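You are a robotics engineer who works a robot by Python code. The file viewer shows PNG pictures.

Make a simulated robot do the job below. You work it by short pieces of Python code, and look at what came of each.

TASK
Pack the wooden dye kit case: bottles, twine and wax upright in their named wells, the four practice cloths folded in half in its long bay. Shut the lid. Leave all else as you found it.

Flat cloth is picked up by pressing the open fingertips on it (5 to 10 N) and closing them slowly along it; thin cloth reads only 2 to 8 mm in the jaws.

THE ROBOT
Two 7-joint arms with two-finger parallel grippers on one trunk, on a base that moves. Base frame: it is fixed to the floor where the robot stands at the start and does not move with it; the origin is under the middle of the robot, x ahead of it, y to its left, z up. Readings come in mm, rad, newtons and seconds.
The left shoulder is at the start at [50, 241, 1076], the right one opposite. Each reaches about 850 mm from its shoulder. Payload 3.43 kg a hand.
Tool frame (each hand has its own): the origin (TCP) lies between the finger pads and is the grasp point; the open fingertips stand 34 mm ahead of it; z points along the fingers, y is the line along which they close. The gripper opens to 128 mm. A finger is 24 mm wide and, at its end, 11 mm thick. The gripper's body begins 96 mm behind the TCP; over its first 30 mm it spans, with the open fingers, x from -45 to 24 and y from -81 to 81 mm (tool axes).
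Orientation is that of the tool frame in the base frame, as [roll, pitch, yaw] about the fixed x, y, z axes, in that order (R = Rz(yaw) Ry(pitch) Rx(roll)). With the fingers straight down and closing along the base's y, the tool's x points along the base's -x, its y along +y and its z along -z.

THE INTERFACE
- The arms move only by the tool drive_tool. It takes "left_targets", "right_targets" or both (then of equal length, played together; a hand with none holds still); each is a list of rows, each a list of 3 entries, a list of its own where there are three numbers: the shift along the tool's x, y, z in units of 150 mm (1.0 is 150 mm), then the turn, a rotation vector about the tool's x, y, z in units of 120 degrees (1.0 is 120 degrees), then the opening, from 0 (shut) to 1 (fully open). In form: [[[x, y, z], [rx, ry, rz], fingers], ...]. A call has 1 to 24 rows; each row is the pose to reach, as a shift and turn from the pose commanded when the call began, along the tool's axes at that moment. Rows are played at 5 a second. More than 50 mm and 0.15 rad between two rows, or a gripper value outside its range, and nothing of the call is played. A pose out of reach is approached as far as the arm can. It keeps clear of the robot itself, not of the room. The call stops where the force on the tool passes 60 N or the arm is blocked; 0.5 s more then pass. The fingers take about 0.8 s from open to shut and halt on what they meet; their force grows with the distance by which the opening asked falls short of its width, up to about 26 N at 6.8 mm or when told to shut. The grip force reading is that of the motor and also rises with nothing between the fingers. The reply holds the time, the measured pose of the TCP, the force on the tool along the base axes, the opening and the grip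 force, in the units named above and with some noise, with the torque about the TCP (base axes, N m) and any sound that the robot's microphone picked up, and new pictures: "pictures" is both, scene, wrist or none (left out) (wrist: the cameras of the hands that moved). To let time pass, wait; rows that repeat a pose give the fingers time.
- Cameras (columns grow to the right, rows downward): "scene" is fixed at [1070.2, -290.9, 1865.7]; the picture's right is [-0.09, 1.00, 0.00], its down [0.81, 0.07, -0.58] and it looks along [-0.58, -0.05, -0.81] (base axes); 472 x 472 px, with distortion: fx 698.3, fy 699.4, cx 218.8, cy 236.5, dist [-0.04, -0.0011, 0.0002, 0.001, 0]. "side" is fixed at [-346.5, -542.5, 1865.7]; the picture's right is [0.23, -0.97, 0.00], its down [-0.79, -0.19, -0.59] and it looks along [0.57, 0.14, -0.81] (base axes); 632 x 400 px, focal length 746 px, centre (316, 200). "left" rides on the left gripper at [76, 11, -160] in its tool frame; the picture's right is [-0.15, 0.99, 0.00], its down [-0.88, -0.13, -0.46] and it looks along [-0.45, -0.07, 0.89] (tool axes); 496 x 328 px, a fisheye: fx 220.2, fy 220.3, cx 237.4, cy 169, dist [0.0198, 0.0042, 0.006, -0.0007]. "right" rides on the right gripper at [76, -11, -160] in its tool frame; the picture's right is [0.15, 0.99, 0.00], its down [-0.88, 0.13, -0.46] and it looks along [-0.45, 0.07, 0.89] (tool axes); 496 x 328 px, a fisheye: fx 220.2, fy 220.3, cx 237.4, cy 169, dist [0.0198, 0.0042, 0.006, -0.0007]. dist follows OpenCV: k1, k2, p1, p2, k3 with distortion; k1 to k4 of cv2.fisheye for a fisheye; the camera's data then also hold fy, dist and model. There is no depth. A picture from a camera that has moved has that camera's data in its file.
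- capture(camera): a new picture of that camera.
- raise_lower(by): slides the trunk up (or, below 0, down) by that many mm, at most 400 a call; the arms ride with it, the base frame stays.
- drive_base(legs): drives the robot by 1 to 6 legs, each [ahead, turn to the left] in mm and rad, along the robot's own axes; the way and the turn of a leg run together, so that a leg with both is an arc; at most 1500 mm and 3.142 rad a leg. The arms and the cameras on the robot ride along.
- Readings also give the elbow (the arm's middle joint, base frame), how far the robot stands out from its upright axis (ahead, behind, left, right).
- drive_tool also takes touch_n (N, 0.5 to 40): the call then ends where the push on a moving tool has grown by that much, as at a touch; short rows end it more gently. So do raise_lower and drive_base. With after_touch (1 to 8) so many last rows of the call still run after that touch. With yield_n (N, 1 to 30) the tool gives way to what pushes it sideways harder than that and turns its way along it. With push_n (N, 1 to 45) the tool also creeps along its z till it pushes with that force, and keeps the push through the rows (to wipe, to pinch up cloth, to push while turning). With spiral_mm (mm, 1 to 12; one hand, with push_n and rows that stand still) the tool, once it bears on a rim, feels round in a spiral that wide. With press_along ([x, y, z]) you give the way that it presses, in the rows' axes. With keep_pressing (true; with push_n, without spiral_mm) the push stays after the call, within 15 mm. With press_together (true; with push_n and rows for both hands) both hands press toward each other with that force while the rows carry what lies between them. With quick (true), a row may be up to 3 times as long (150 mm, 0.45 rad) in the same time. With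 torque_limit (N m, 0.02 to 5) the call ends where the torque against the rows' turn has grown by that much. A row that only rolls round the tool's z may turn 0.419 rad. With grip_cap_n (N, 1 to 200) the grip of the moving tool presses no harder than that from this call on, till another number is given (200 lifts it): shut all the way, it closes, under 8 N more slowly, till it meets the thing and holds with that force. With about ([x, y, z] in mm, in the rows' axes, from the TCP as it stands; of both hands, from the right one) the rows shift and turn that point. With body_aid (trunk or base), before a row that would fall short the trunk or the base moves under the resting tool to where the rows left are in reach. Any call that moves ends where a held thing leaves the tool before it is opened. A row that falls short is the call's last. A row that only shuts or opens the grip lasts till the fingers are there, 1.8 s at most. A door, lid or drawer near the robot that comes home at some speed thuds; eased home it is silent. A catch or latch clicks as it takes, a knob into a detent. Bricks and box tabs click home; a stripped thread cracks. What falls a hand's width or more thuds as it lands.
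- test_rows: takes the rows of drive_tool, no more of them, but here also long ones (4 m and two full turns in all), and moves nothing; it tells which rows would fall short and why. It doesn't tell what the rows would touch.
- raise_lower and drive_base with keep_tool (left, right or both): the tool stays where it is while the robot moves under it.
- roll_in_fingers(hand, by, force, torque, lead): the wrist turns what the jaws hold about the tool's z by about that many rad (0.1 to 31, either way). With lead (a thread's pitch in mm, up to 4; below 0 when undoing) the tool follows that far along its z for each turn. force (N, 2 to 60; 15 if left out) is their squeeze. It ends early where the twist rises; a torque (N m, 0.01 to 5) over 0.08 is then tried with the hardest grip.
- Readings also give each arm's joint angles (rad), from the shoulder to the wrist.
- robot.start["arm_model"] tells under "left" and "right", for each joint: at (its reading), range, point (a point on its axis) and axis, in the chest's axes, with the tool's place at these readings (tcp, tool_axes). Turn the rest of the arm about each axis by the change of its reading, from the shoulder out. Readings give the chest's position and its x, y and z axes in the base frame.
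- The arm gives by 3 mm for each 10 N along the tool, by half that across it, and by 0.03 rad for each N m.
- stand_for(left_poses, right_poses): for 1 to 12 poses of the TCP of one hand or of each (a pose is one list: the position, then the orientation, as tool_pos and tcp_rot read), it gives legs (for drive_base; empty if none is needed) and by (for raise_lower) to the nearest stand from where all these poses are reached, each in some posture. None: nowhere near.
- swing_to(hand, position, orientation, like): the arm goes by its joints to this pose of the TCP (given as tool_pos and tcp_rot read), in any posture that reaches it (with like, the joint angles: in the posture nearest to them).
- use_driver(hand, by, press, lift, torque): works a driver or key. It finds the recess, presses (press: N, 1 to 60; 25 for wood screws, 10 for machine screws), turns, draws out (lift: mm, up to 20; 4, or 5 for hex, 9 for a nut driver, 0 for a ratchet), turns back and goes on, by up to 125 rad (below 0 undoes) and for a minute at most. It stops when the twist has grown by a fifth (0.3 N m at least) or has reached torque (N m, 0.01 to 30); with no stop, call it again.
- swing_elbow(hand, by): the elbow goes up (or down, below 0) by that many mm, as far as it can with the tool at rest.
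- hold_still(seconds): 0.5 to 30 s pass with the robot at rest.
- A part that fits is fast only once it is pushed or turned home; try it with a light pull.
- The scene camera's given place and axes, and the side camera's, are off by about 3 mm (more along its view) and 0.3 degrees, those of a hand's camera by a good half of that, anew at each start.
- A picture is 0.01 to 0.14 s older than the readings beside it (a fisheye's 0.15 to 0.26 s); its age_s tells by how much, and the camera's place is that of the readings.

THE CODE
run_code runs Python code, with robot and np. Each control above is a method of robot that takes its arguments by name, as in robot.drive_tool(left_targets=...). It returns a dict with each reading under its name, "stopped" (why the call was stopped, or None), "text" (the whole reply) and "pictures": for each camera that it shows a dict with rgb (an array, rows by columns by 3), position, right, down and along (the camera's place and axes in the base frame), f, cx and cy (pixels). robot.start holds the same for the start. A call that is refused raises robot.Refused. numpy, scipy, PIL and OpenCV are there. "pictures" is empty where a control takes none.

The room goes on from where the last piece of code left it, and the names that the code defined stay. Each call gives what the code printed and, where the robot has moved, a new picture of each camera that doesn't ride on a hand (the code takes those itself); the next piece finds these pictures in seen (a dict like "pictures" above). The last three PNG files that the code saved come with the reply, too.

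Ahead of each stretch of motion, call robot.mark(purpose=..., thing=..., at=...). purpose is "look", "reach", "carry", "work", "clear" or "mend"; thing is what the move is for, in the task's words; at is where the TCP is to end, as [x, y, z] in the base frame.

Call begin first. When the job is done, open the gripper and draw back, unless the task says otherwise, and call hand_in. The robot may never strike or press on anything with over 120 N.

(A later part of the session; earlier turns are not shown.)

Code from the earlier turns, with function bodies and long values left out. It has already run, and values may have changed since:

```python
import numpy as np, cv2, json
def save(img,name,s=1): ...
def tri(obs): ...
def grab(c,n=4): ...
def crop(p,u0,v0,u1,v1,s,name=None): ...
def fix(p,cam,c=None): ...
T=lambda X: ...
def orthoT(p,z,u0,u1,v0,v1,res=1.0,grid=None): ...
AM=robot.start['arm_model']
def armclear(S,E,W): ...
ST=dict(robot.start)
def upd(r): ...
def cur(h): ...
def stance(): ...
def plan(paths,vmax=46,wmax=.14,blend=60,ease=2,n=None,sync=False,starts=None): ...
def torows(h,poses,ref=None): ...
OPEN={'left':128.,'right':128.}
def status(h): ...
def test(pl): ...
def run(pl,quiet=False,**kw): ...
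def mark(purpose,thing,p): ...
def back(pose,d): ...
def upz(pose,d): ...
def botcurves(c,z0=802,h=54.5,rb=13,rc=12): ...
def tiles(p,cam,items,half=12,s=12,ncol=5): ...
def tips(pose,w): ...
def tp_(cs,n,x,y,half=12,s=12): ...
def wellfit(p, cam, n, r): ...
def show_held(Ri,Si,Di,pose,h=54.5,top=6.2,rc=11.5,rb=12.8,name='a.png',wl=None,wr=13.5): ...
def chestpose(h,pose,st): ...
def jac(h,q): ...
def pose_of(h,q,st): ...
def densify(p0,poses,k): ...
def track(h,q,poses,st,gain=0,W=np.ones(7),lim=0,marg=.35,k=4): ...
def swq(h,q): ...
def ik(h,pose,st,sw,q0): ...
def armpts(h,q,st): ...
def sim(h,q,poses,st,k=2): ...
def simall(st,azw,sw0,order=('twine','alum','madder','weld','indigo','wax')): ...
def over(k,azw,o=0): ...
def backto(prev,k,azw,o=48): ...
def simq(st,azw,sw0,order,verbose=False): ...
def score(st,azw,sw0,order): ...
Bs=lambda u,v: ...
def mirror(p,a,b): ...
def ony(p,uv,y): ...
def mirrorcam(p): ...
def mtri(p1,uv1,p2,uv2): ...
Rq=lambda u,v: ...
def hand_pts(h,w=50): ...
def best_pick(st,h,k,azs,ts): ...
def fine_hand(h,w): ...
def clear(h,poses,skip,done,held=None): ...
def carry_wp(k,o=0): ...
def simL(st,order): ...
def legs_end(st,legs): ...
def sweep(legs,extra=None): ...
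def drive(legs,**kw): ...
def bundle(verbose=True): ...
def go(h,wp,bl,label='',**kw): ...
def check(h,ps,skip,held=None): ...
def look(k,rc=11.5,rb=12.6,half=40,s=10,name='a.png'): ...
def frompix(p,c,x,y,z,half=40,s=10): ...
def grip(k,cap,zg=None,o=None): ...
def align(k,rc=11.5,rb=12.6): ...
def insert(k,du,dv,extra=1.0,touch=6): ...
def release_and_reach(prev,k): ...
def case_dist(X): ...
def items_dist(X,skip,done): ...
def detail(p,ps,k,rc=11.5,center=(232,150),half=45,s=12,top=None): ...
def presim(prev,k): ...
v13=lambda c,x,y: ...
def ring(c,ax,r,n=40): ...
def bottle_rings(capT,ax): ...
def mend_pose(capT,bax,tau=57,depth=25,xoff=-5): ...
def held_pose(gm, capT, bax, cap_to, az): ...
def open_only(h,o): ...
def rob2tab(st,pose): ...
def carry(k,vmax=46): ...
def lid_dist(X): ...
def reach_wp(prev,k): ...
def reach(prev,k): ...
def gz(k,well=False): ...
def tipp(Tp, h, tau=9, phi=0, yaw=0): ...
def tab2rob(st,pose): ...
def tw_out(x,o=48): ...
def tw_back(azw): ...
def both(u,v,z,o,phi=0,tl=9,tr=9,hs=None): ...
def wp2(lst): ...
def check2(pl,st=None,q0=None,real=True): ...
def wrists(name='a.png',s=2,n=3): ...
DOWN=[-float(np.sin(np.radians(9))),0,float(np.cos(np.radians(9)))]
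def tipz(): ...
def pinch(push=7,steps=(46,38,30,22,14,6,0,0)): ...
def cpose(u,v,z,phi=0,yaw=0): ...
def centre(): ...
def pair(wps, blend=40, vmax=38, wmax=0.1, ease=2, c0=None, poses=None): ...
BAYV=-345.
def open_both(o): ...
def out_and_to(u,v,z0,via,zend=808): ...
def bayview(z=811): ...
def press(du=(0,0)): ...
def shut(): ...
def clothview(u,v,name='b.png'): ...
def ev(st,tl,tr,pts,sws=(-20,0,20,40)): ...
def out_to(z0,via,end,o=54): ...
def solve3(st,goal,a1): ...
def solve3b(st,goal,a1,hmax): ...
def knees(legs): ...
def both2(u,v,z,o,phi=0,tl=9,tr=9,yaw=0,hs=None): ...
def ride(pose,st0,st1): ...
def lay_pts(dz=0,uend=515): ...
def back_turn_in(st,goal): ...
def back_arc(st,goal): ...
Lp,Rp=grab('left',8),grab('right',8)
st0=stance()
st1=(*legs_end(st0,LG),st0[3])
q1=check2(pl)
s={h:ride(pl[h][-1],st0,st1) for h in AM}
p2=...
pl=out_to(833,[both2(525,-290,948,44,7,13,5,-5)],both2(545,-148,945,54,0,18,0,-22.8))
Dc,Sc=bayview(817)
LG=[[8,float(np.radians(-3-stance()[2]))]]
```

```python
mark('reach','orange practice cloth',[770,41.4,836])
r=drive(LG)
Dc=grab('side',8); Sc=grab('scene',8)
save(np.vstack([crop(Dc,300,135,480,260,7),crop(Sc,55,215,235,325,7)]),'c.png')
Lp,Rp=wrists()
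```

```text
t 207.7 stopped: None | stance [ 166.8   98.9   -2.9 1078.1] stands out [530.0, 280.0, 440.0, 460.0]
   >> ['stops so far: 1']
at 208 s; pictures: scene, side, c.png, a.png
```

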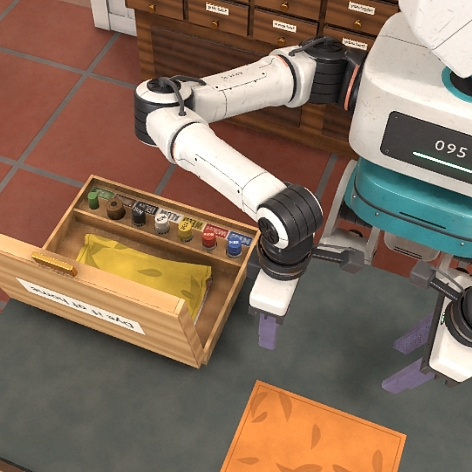

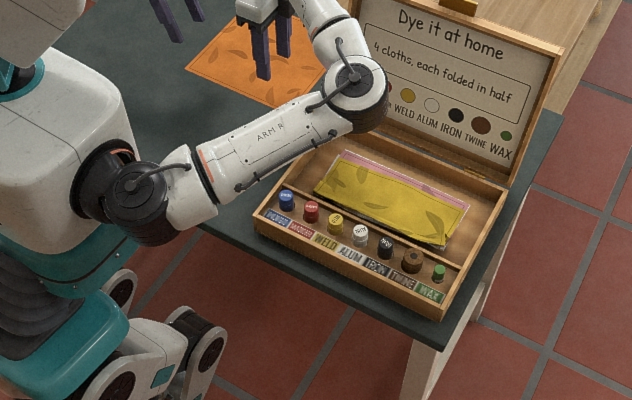

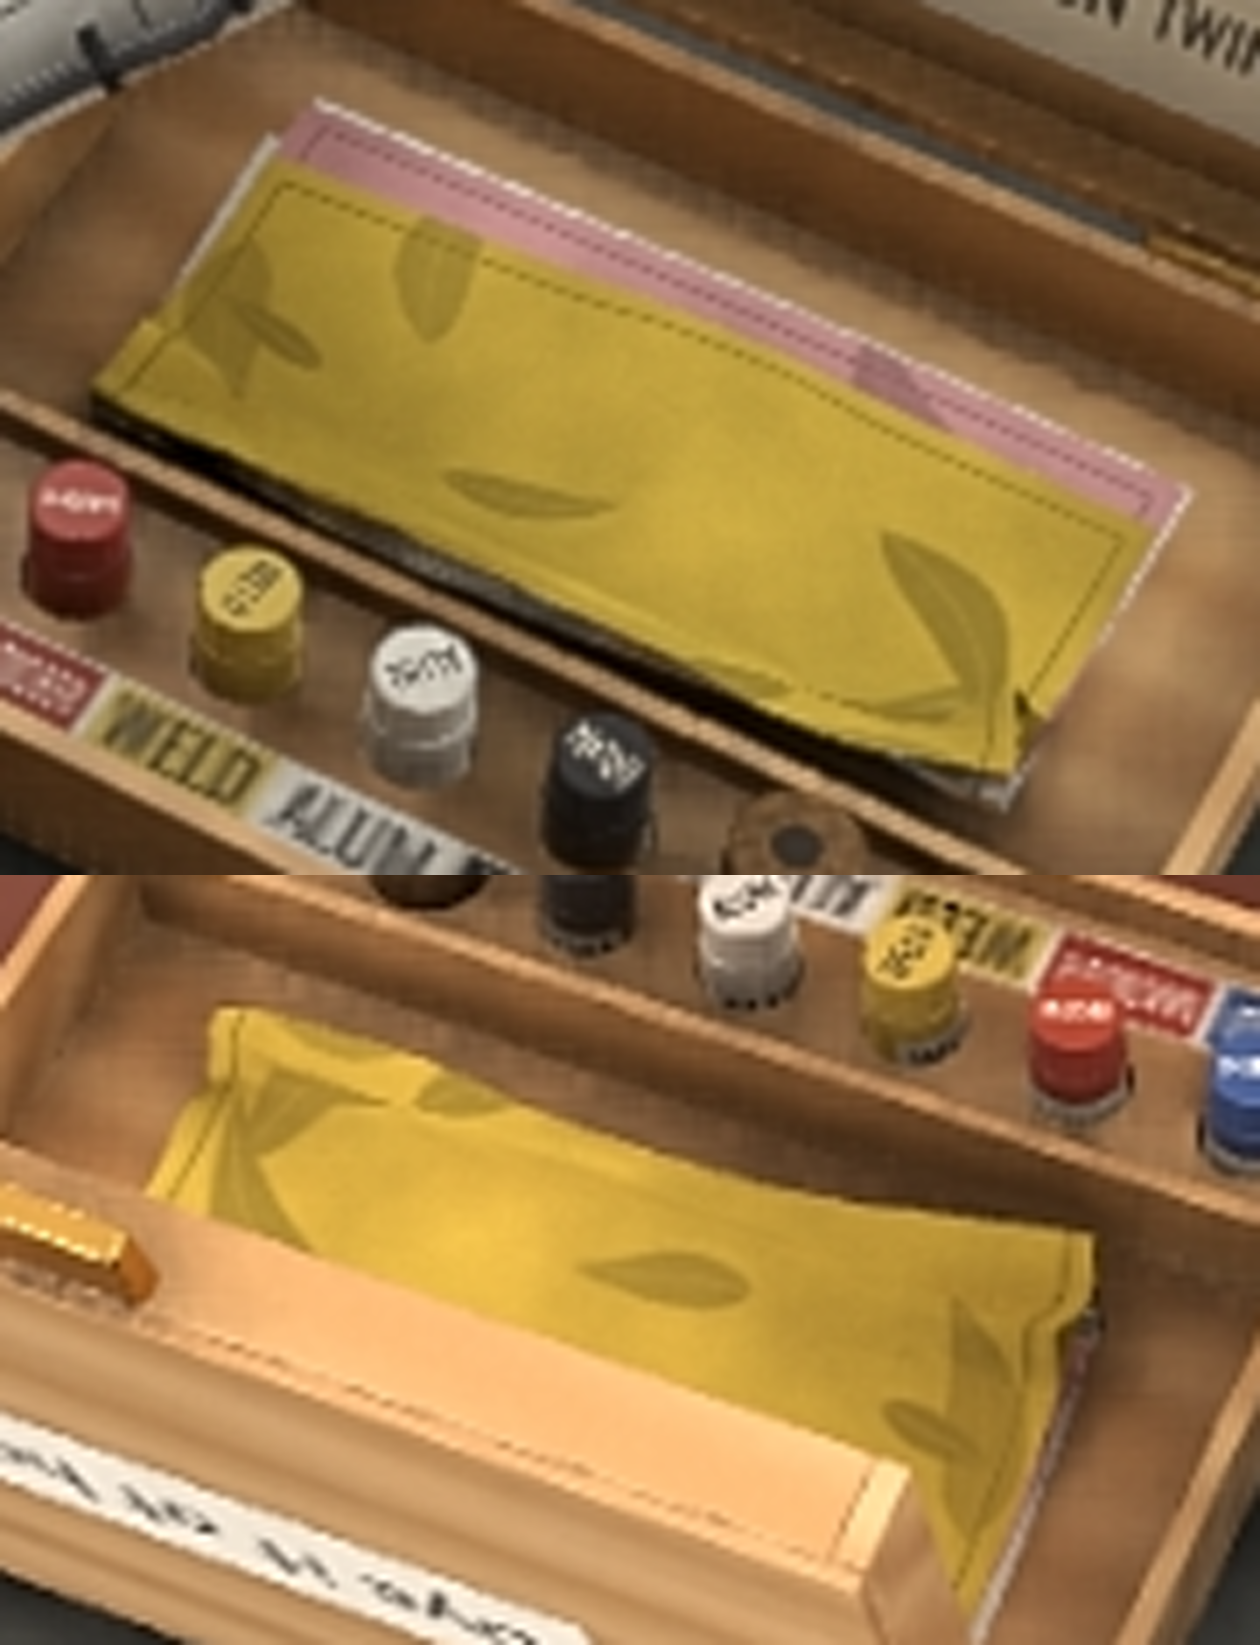

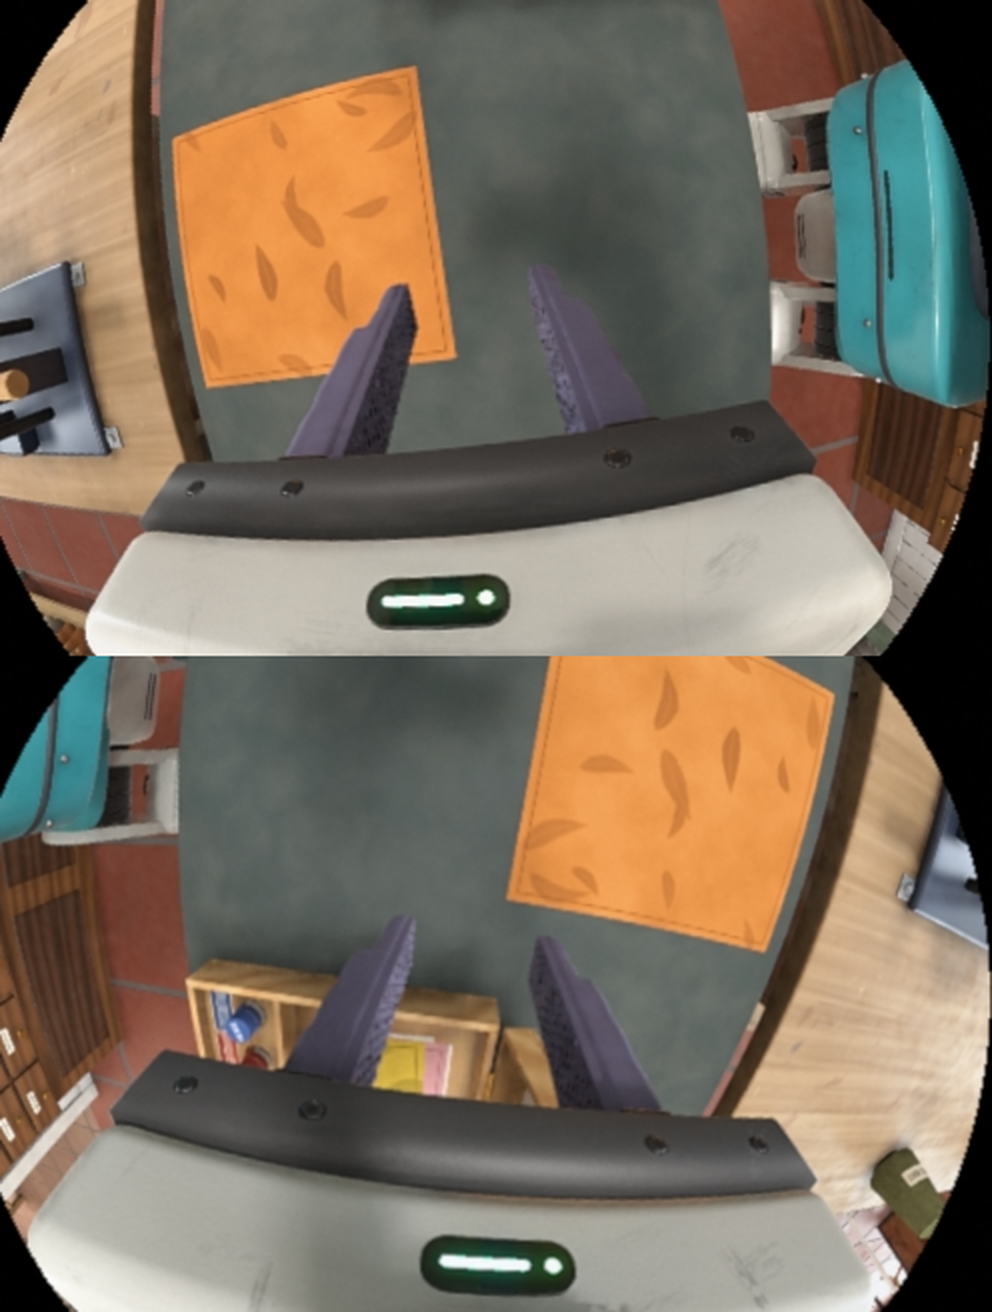

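```python
D,S=fix(Dc,'side'),fix(Sc,'scene')
def t2(a,b): 
    X,e=tri([(D,(300+a[0]/7-.43,135+a[1]/7-.43)),(S,(55+b[0]/7-.43,215+(b[1]-875)/7-.43))]); return T(X).round(1),e
for n,a,b in [('fold L',(92,388),(1093,1236)),('fold R',(1012,772),(215,1012)),('leaf tip',(615,507),(575,1272)),('leaf round',(442,475),(750,1285)),('leaf2',(785,688),(418,1098)),('leaf3 tip',(835,705),(388,1102)),('leaf4',(238,400),(958,1297)),('leaf5',(318,365),(885,1410))]: print(n,*t2(a,b))
clothview(770,41.4)
p2=plan(wp2([both2(745,41.4,890,54,0,18,0),both2(770,41.4,850,54,0,18,0),both2(770,41.4,811,54,0,18,0)]),blend=[60,22],vmax=40,sync=True)
q2=check2(p2)
```

```text
fold L [ 490.  -227.9  835.4] [0.2, 0.2]
fold R [ 507.4 -469.7  827.8] [0.3, 0.3]
leaf tip [ 537.4 -351.   814.9] [0.8, 0.8]
leaf round [ 524.2 -308.7  814.5] [0.1, 0.1]
leaf2 [ 507.1 -411.4  819.5] [0.3, 0.3]
leaf3 tip [ 510.  -421.5  816.1] [1.8, 1.8]
leaf4 [ 512.8 -256.1  823.3] [0.3, 0.3]
leaf5 [ 542.3 -263.5  809. ] [0.0, 0.0]
left n=8 arm 326 hand 250 lim 0.44(j6) sw -9..-8 end -9 err 0 | lid 250 case 7 items 336 held 999 reach 441..554 [1.48, 0.32, -1.41, 1.0, -1.48, 1.42, -0.86]
right n=8 arm 27 hand 63 lim 0.23(j6) sw -1..3 end 3 err 0 | lid 63 case 10 items 196 held 999 reach 453..573 [1.59, 0.2, -1.61, 0.84, -1.53, 1.56, -0.98]
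every row is in reach
at 208 s; pictures: scene, side, b.png
```

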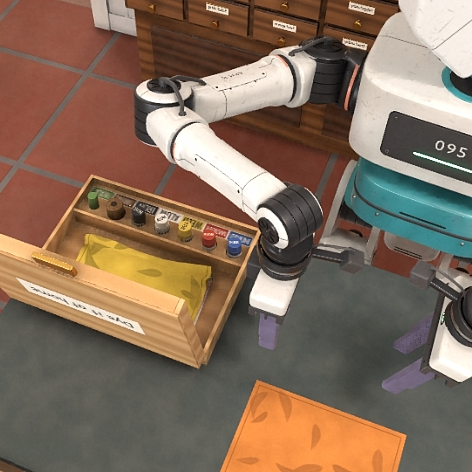

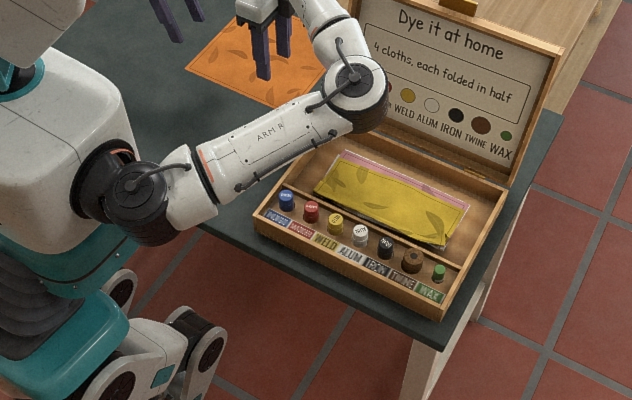

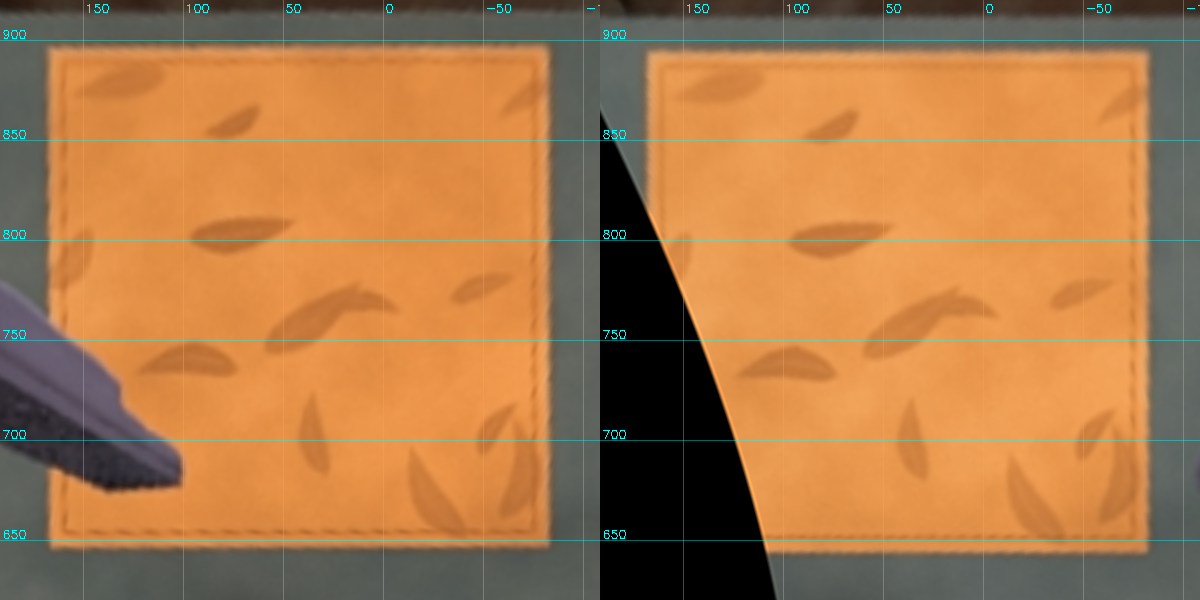

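```python
p2=plan(wp2([both2(745,42,890,54,0,18,0),both2(770.3,42.4,850,54,0,18,0),both2(770.3,42.4,811,54,0,18,0)]),blend=[60,22],vmax=38,sync=True)
r=run(p2); print(tipz())
Lp,Rp=clothview(770,41.4)
```

```text
t 209.7 stopped: None | stance [ 166.7   98.7   -2.9 1078.1]
left tcp [770.1 144.8 842.9] G [770.2 136.7 817.7] F [-0.2  0.4  1.1] w 54.8 grip 0.1 
    q [1.47, 0.32, -1.41, 1.0, -1.49, 1.43, -0.86] elbow [ 531.5  400.2 1052. ] swivel -9 reach 554 armclear 334
    err [-0.2  0.4 -0.4] [0.18, -0.09, 0.05]
right tcp [770.4 -48.7 844.7] G [770.4 -48.8 818.2] F [-0.2  2.9  0. ] w 54.8 grip 0.1 
    q [1.58, 0.19, -1.59, 0.83, -1.55, 1.57, -0.98] elbow [ 510.1 -199.1 1081. ] swivel 1 reach 574 armclear 28
    err [ 0.1  0.4 -0.3] [-0.11, 0.09, 0.04]
   >> ["left joints allow a turn about the tool's z of: [2.094, -3.84]", "right joints allow a turn about the tool's z of: [4.014, -1.92]", 'stops so far: 1']
{'left': array([770.2, 134.4, 810.5]), 'right': array([770.3, -48.8, 810.7])}
at 210 s; pictures: scene, side, b.png
```

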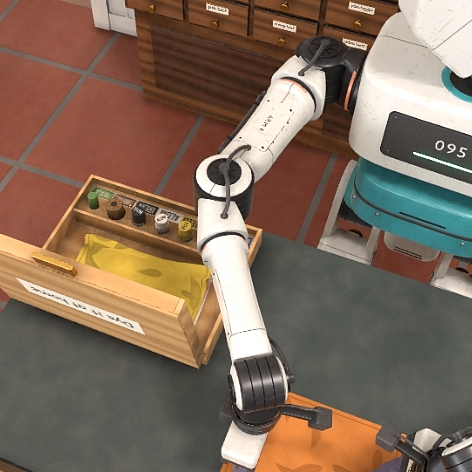

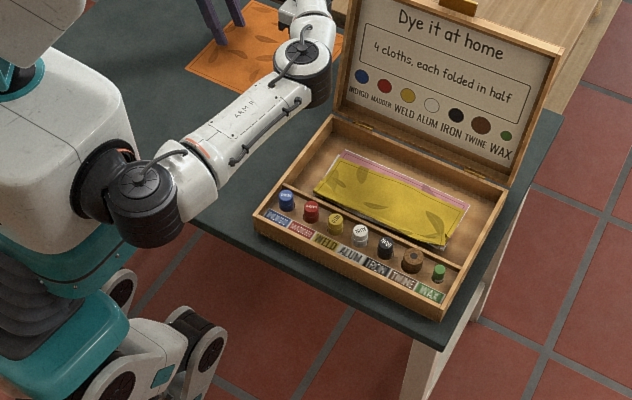

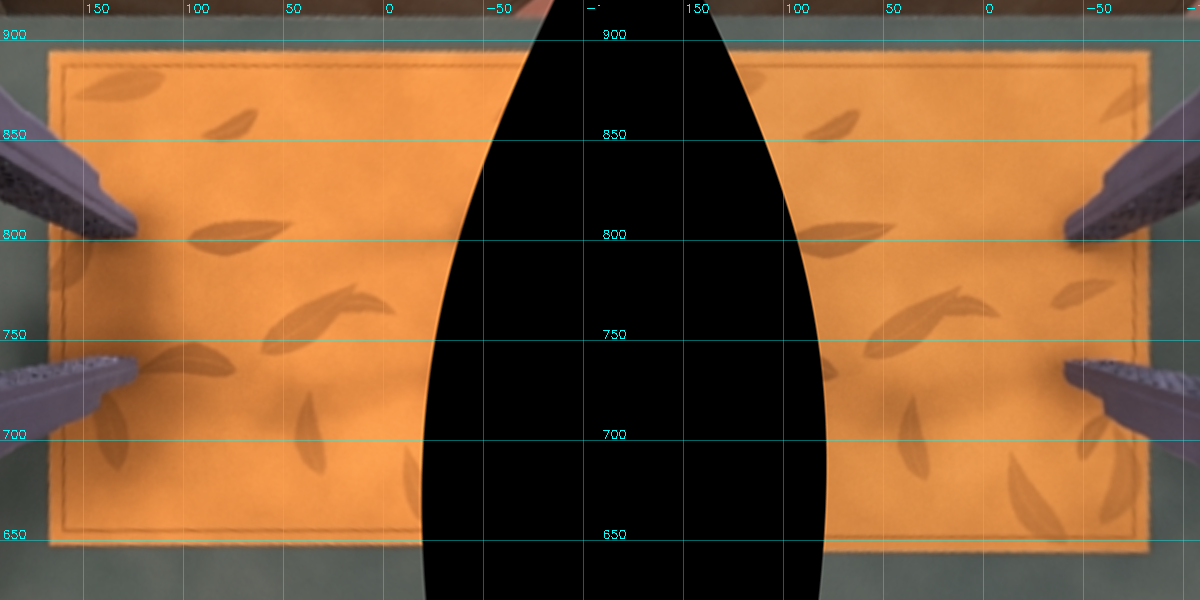

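```python
mark('work','orange practice cloth',[770,42,836])
F0={h:T(ST[h+'_wrist_force']) for h in AM}; tz=tipz(); zt={'left':804.8,'right':802.0}
rows={h:[(cur(h)[0]+[0,0,-f*(tz[h][2]-zt[h])],cur(h)[1],54) for f in(.65,1,1,1)] for h in AM}
r=run(rows,quiet=True,push_n=7,press_along=DOWN); print(tipz(),{h:T(ST[h+'_wrist_force'])-F0[h] for h in AM})
r=pinch(steps=(45,36,27,18,9,0))
if max(ST[h+'_gripper_width'] for h in AM)>6: shut()
Lp,Rp=clothview(770,41.4); wrists()
```

```text
>> ["left joints allow a turn about the tool's z of: [2.094, -3.84]", "right joints allow a turn about the tool's z of: [4.014, -1.92]", 'stops so far: 1']
{'left': array([770.2, 133.7, 804.5]), 'right': array([770. , -50.1, 800.8])} {'left': array([-0.4,  0.9,  5.6]), 'right': array([ 0.3, -1.7,  8.1])}
t 219.0 None {'left': array([770. , 132.5, 804.7]), 'right': array([769.1, -50. , 800.8])} {'left': (1.9, 9.8, array([ 0. , -0.4,  5.6])), 'right': (1.9, 20.5, array([-1.4,  0.7,  7.9]))}
at 219 s; pictures: scene, side, b.png, a.png
```

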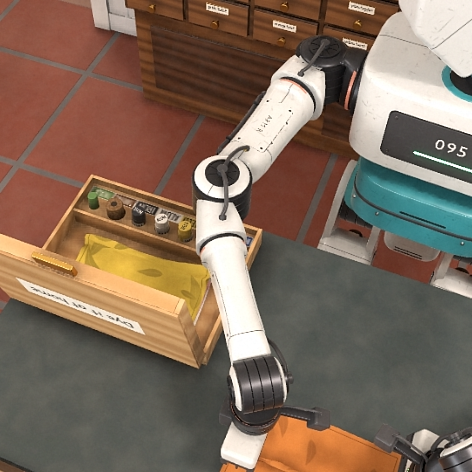

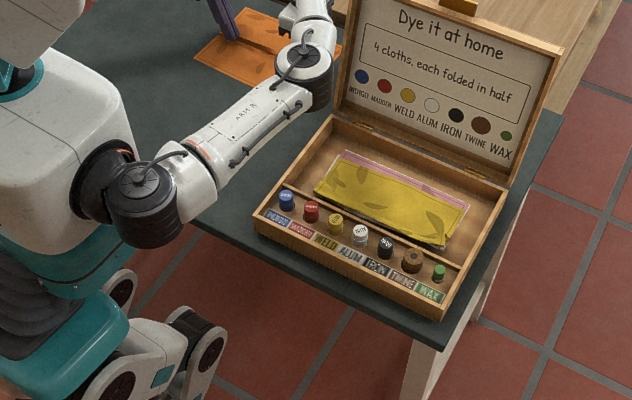

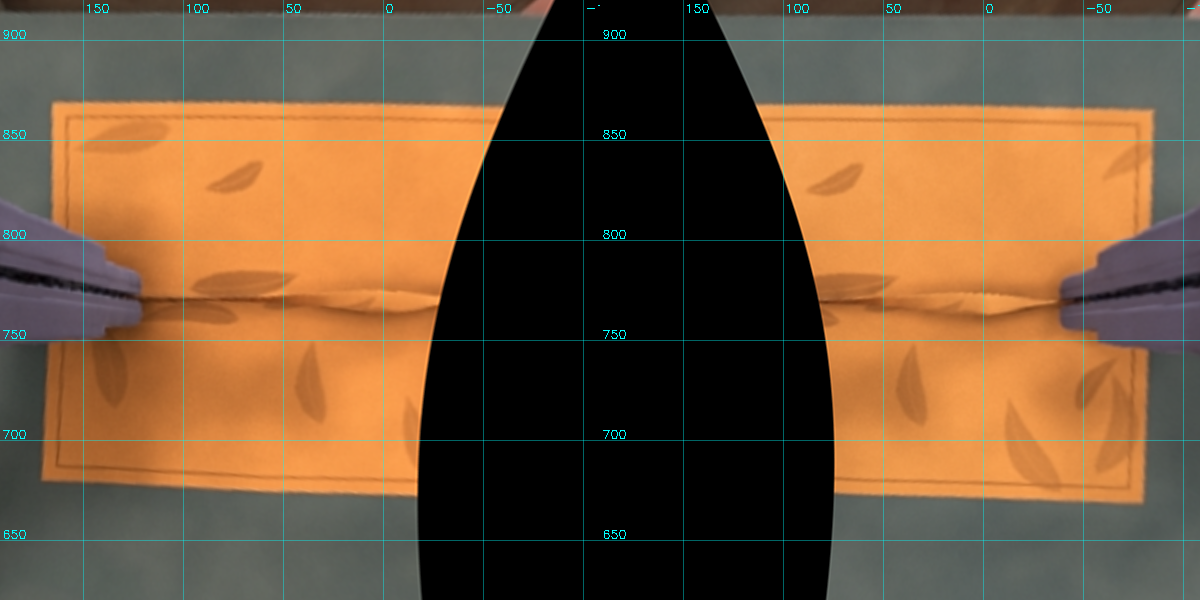

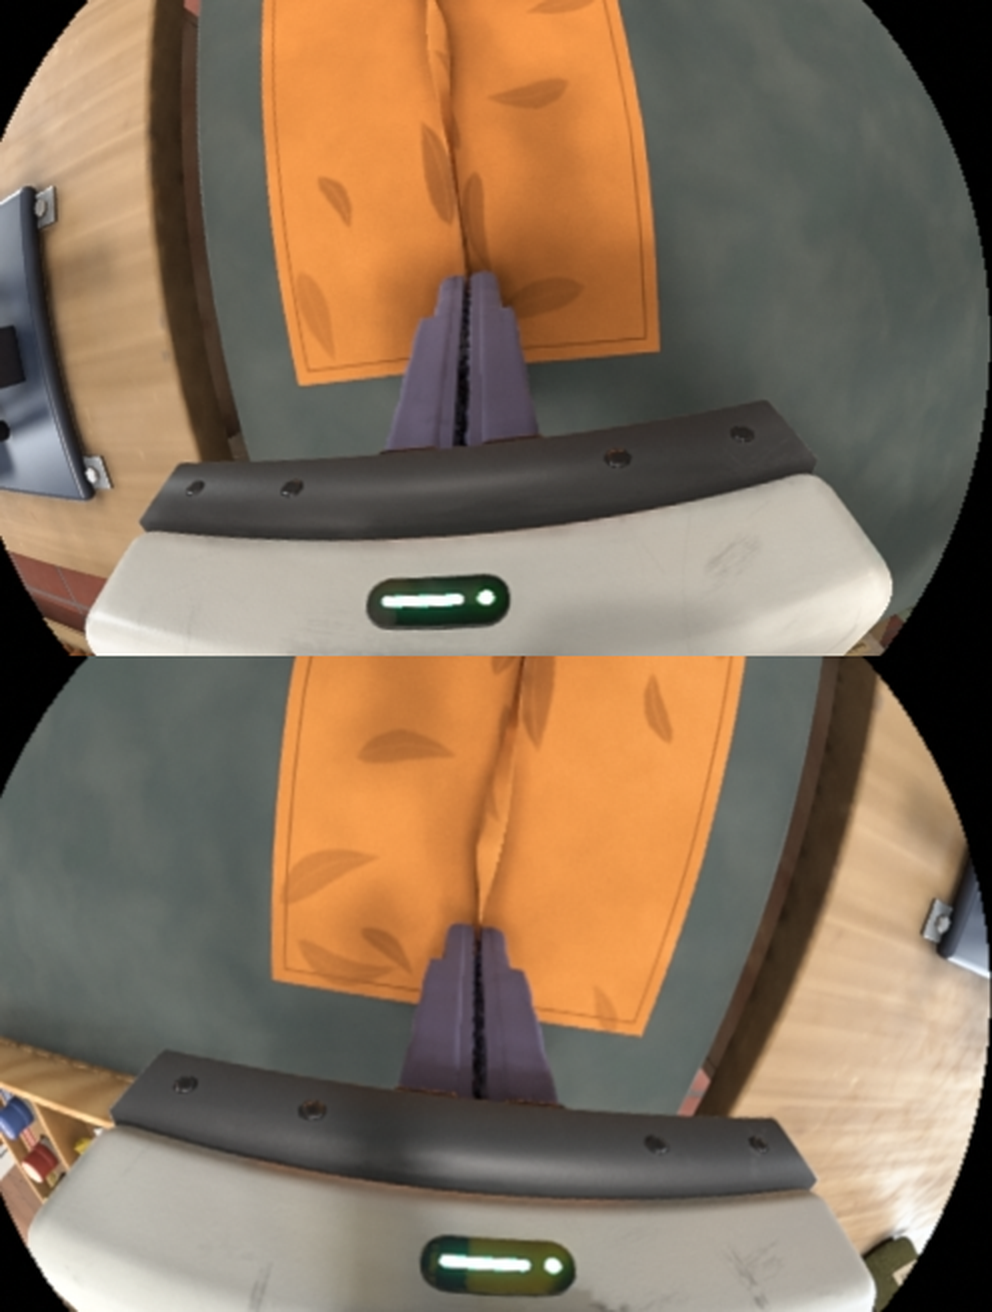

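```python
print(ST['clock'],stance(),tipz(),{h:(ST[h+'_gripper_width'],ST[h+'_finger_force']) for h in AM},OPEN)
Lp,Rp=grab('left',5),grab('right',5)
print({h:np.round(T(p['position'])-(cur(h)[0]+cur(h)[1]@[76,11 if h=='left' else -11,-160]),1) for h,p in (('left',Lp),('right',Rp))})
save(np.hstack([crop(Lp,180,0,290,170,6),crop(Rp,190,0,300,170,6)]),'a.png')
tz=tipz(); hs=(tz['left'][1]-tz['right'][1])/2; vc=(tz['left'][1]+tz['right'][1])/2; print(hs,vc)
def b3(u,v,z,o,phi=0,yaw=0,tl=18,tr=0,dz=1.5):
    b=both2(u,v,z,o,phi,tl,tr,yaw,hs)
    return {h:(b[h][0]+[0,0,dz if h=='left' else -dz],b[h][1],o) for h in b}
p1=plan(wp2([b3(768,vc,905,0),b3(715,vc,970,0,2),b3(605,vc-4,977,0,3,5)]),blend=[30,60],vmax=26,wmax=.1,sync=True)
q1=check2(p1)
st0=stance(); LG=[[-6,float(np.radians(-24-st0[2]))]]; st1=(*legs_end(st0,LG),st0[3]); print(np.round(st1,1))
s={h:ride(p1[h][-1],st0,st1) for h in AM}; print({h:s[h][0] for h in AM})
p2=plan(wp2([b3(585,-215,975,0,8,-4),b3(612,BAYV,966,0,12),b3(618,BAYV,940,0,14)]),blend=[90,25],vmax=32,wmax=.1,sync=True,starts=s)
q2=check2(p2,st1,q1,False)
p3=plan(wp2([b3(u,v,z,0,f) for u,v,z,f in lay_pts(4,530)]),blend=8,vmax=13,sync=True,starts={h:p2[h][-1][:2] for h in AM})
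q3=check2(p3,st1,q2,False)
```

```text
219.0 (np.float64(165.78155891465843), np.float64(98.5584330426658), np.float64(-2.89507759342349), np.float64(1078.1)) {'left': array([770. , 132.5, 804.7]), 'right': array([769.1, -50. , 800.8])} {'left': (1.9, 9.8), 'right': (1.9, 20.5)} {'left': 0, 'right': 0}
{'left': array([ 0.6, -0.1,  0.1]), 'right': array([-1.2, -0.3, -0.2])}
91.25 41.25
left n=14 arm 333 hand 262 lim 0.38(j6) sw -11..-8 end -8 err 0 | lid 262 case 9 items 359 held 999 reach 403..556 [1.74, 0.59, -1.26, 1.83, -1.33, 1.6, -0.13]
right n=14 arm 27 hand 74 lim 0.21(j6) sw -0..1 end 1 err 0 | lid 74 case 9 items 228 held 999 reach 438..576 [1.89, 0.56, -1.46, 1.67, -1.31, 1.79, -0.56]
every row is in reach
[ 160.    99.9  -24.  1078.1]
{'left': array([ 574.3,  -17.2, 1010.8]), 'right': array([ 520.6, -202.6, 1009.5])}
left n=11 arm 115 hand 30 lim 0.28(j2) sw -8..3 end 3 err 0 | lid 42 case 95 items 170 held 999 reach 404..547 [1.78, -0.12, -1.49, 1.07, -1.67, 1.42, 0.02]
right n=11 arm 123 hand 31 lim 0.22(j6) sw -5..0 end -5 err 0 | lid 43 case 96 items 128 held 999 reach 442..551 [1.77, 0.68, -1.51, 1.05, -1.52, 1.56, -1.61]
left n=16 arm 106 hand 9 lim 0.26(j2) sw 4..6 end 6 err 0 | lid 20 case 21 items 45 held 999 reach 498..545 [1.64, -0.15, -1.63, 1.37, -1.83, 1.31, 0.37]
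right n=16 arm 113 hand 10 lim 0.46(j6) sw -5..-1 end -1 err 0 | lid 21 case 21 items 42 held 999 reach 464..548 [1.6, 1.03, -1.56, 1.55, -1.58, 1.36, -1.47]
at 219 s; pictures: scene, side, a.png
```

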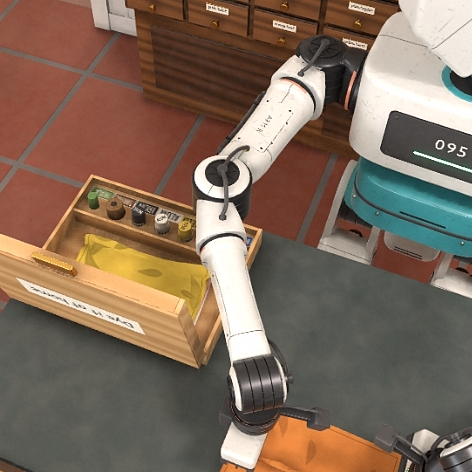

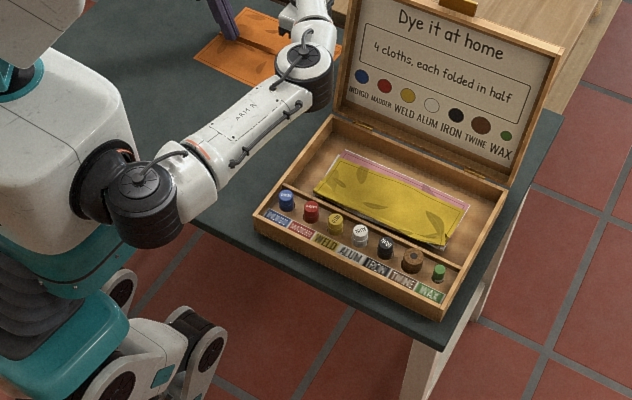

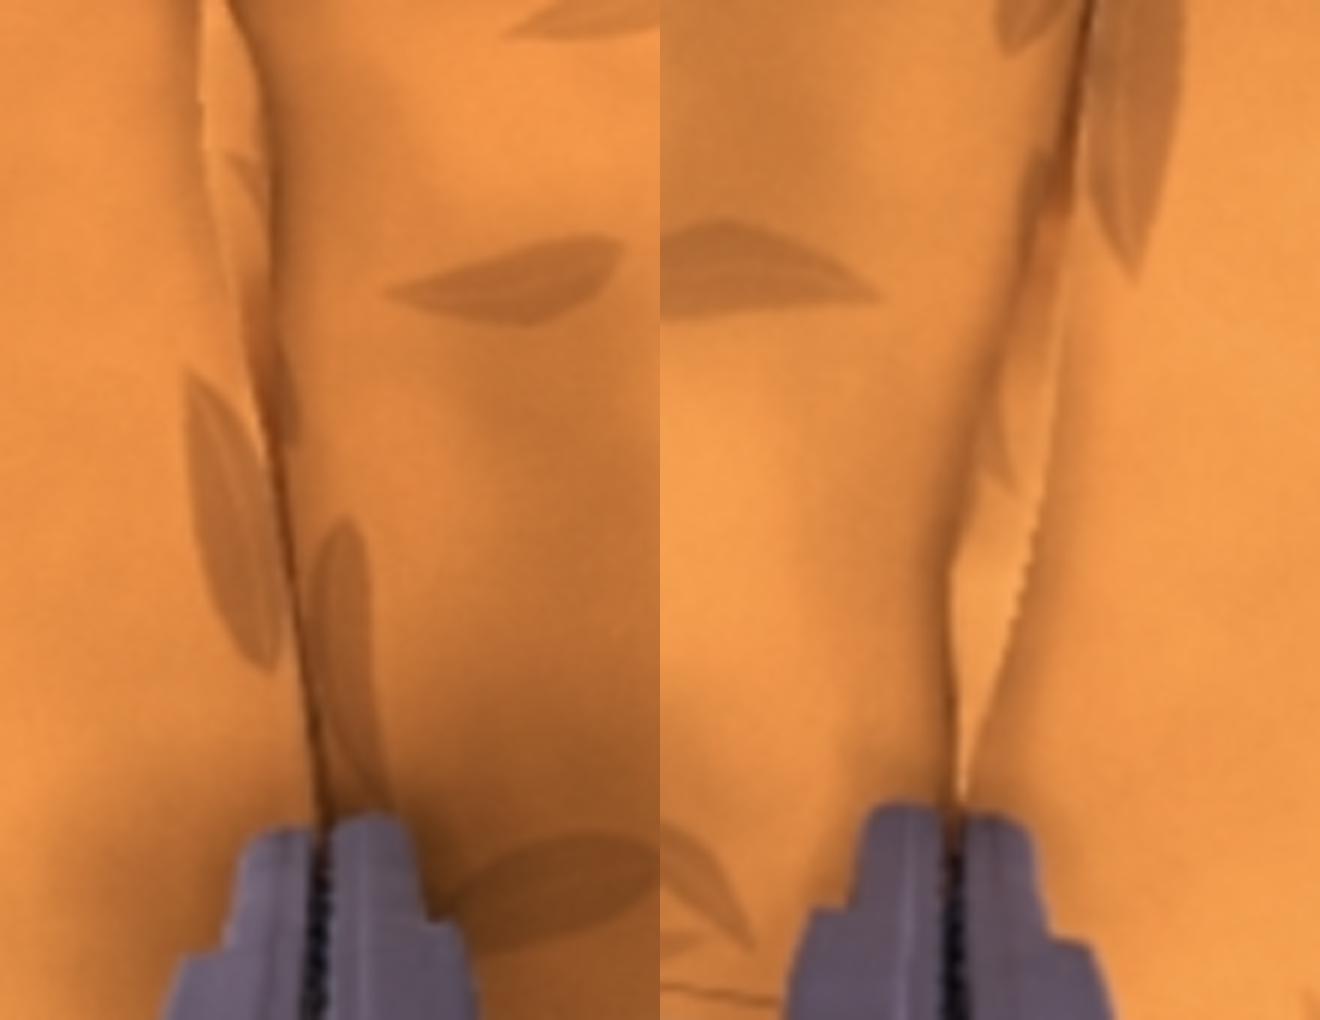

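```python
mark('carry','orange practice cloth',[530,BAYV,865])
r=run(p1); print(tipz())
Lp,Rp=wrists()
Dc=grab('side',4); Sc=grab('scene',4); save(np.hstack([crop(Dc,110,0,330,150,3.5)[:525],crop(Sc,230,290,450,440,3.5)[:525]]),'c.png')
LG=[[-6,float(np.radians(-24-stance()[2]))]]; sweep(LG)
```

```text
t 222.2 stopped: None | stance [ 166.6   98.5   -2.9 1078.1]
left tcp [ 594.9  138.8 1008.2] G [596.9 130.7 983. ] F [ 0.4  0.3 -0.5] w 1.9 grip 10.2 
    q [1.73, 0.59, -1.25, 1.84, -1.34, 1.6, -0.13] elbow [ 499.8  480.4 1126. ] swivel -9 reach 401 armclear 365
    err [ 0.4  0.3 -2.6] [-0.02, 0.02, 0.23]
right tcp [ 611.7  -53.6 1007. ] G [613.1 -53.4 980.5] F [ 1.2  1.6 -0.5] w 1.9 grip 20.0 
    q [1.9, 0.56, -1.48, 1.68, -1.3, 1.77, -0.56] elbow [ 454.1 -307.  1169. ] swivel 2 reach 438 armclear 148
    err [ 0.5  0.3 -2.5] [-0.01, 0.1, -0.09]
   >> ["left joints allow a turn about the tool's z of: [2.793, -3.142]", "right joints allow a turn about the tool's z of: [3.665, -2.443]", 'stops so far: 1']
{'left': array([597.5, 128.5, 975.9]), 'right': array([613.4, -53.4, 973. ])}
sweep (hand-lid, hand-other, arm-lid) {'left': array([159., 171., 230.]), 'right': array([ 67., 124., 141.])} body reaches u=324 end [160.8  99.9 -24. ]
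at 223 s; pictures: scene, side, a.png, c.png
```

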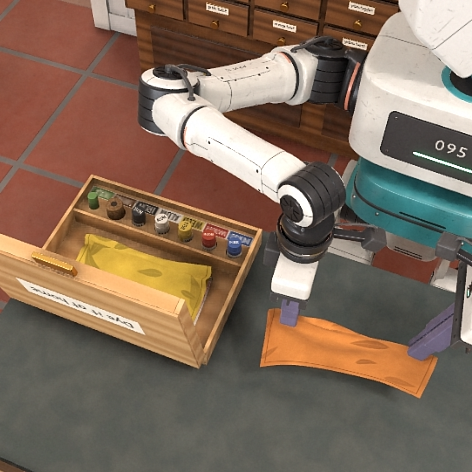

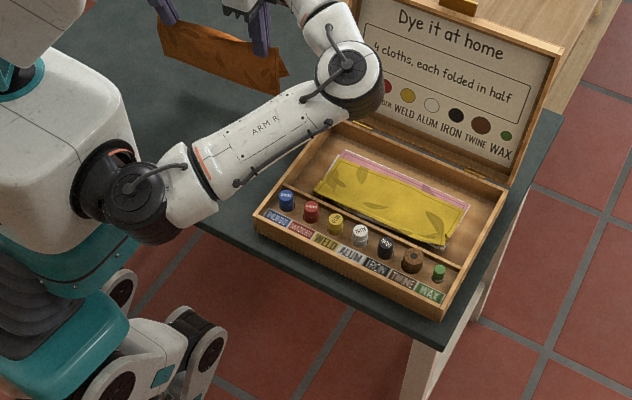

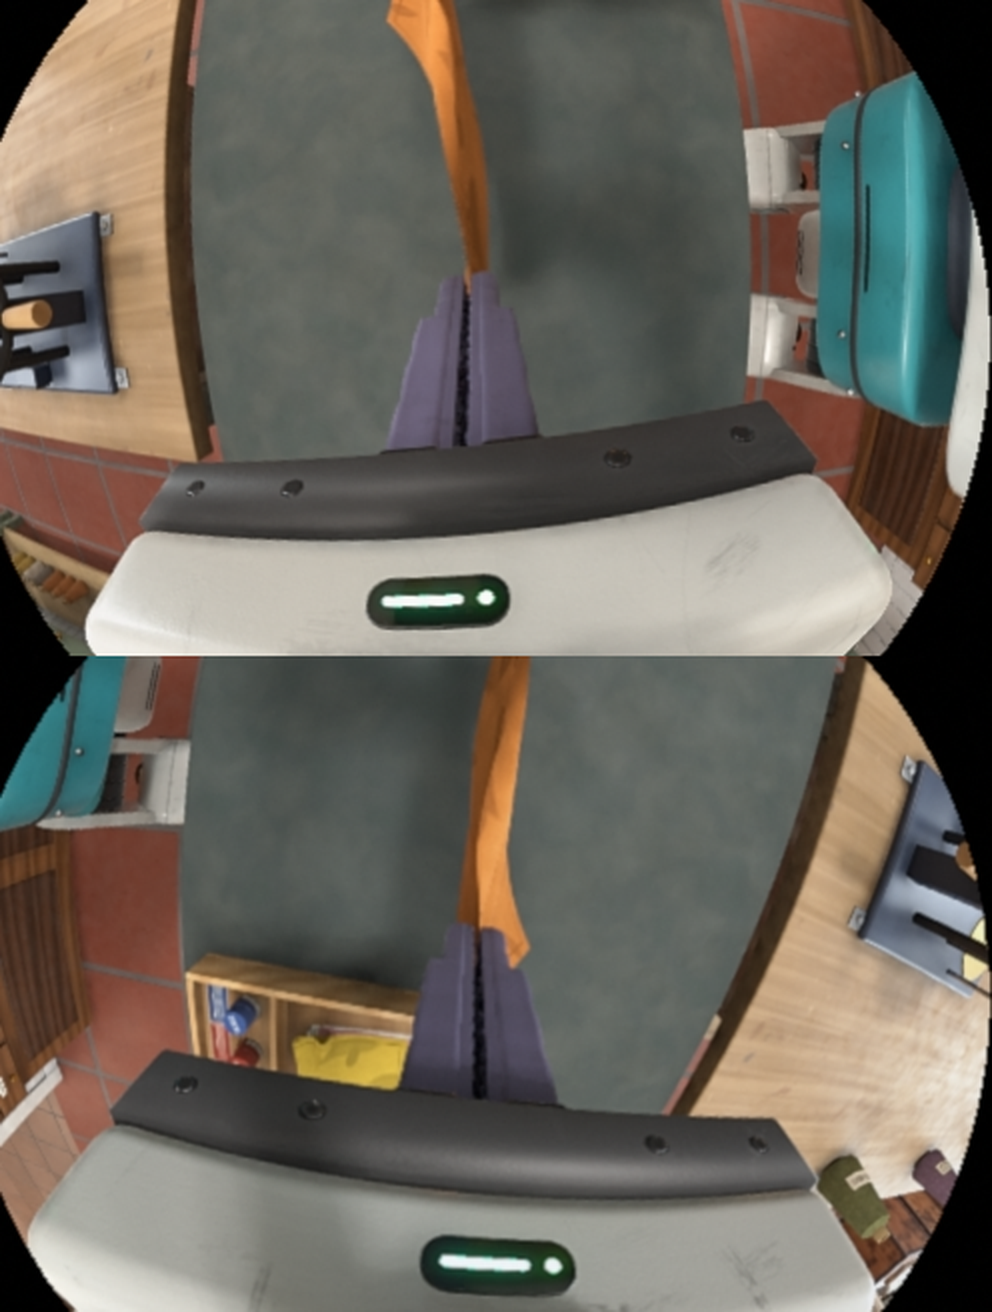

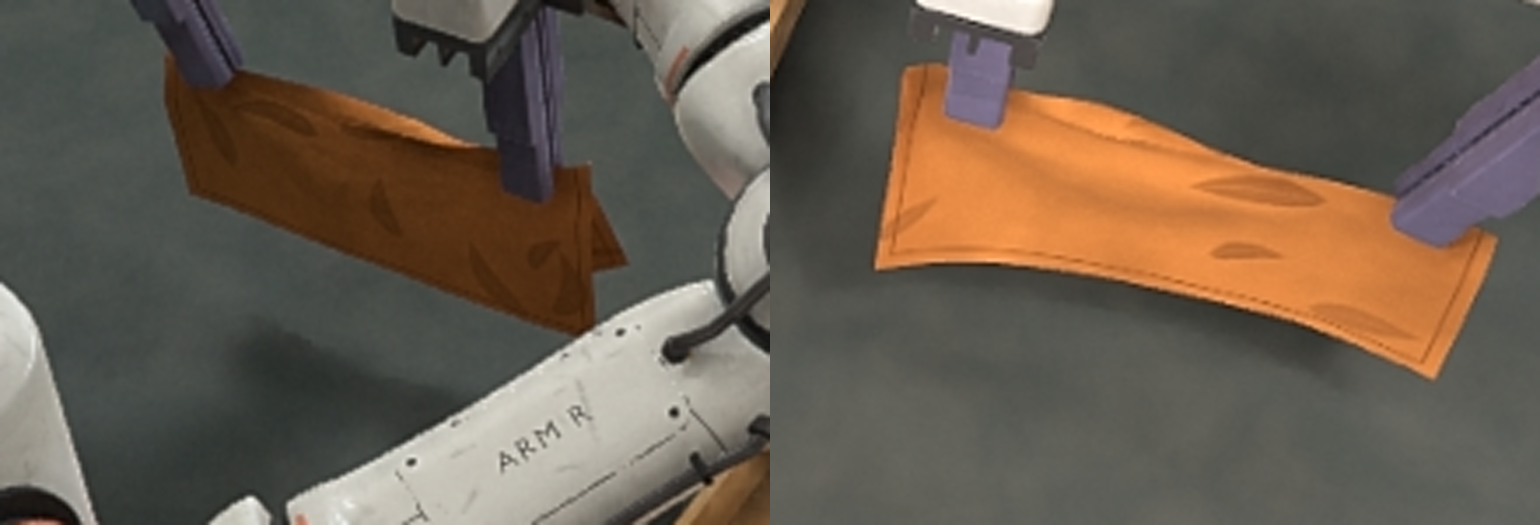

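```python
r=drive(LG)
tz=tipz(); hs=np.linalg.norm((tz['left']-tz['right'])[:2])/2; print(hs,tz)
p2=plan(wp2([b3(575,-215,975,0,8,-4),b3(598,BAYV,966,0,12),b3(600,BAYV,940,0,14)]),blend=[90,25],vmax=30,wmax=.1,sync=True)
q2=check2(p2)
r=run(p2,quiet=True); print(tipz())
Lp,Rp=wrists()
Dc=grab('side',4); save(Dc['rgb'][60:330,300:600],'c.png',4)
```

```text
t 224.7 stopped: None | stance [ 161.2   99.9  -24.6 1078.1] stands out [520.0, 280.0, 460.0, 450.0]
   >> ['stops so far: 1']
90.73976526308628 {'left': array([572.9, -32.1, 975.5]), 'right': array([ 521. , -206. ,  972.7])}
left n=11 arm 131 hand 48 lim 0.29(j2) sw -8..3 end 3 err 0 | lid 60 case 99 items 154 held 999 reach 404..538 [1.78, -0.11, -1.48, 1.14, -1.68, 1.43, 0.09]
right n=11 arm 139 hand 49 lim 0.24(j6) sw -5..1 end -4 err 0 | lid 61 case 100 items 126 held 999 reach 441..540 [1.78, 0.73, -1.52, 1.14, -1.51, 1.56, -1.58]
every row is in reach
   >> ["left joints allow a turn about the tool's z of: [2.967, -2.967]", "right joints allow a turn about the tool's z of: [4.538, -1.396]", 'stops so far: 1']
{'left': array([ 599.9, -255. ,  940.9]), 'right': array([ 599.7, -436. ,  938.2])}
at 228 s; pictures: scene, side, a.png, c.png
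```

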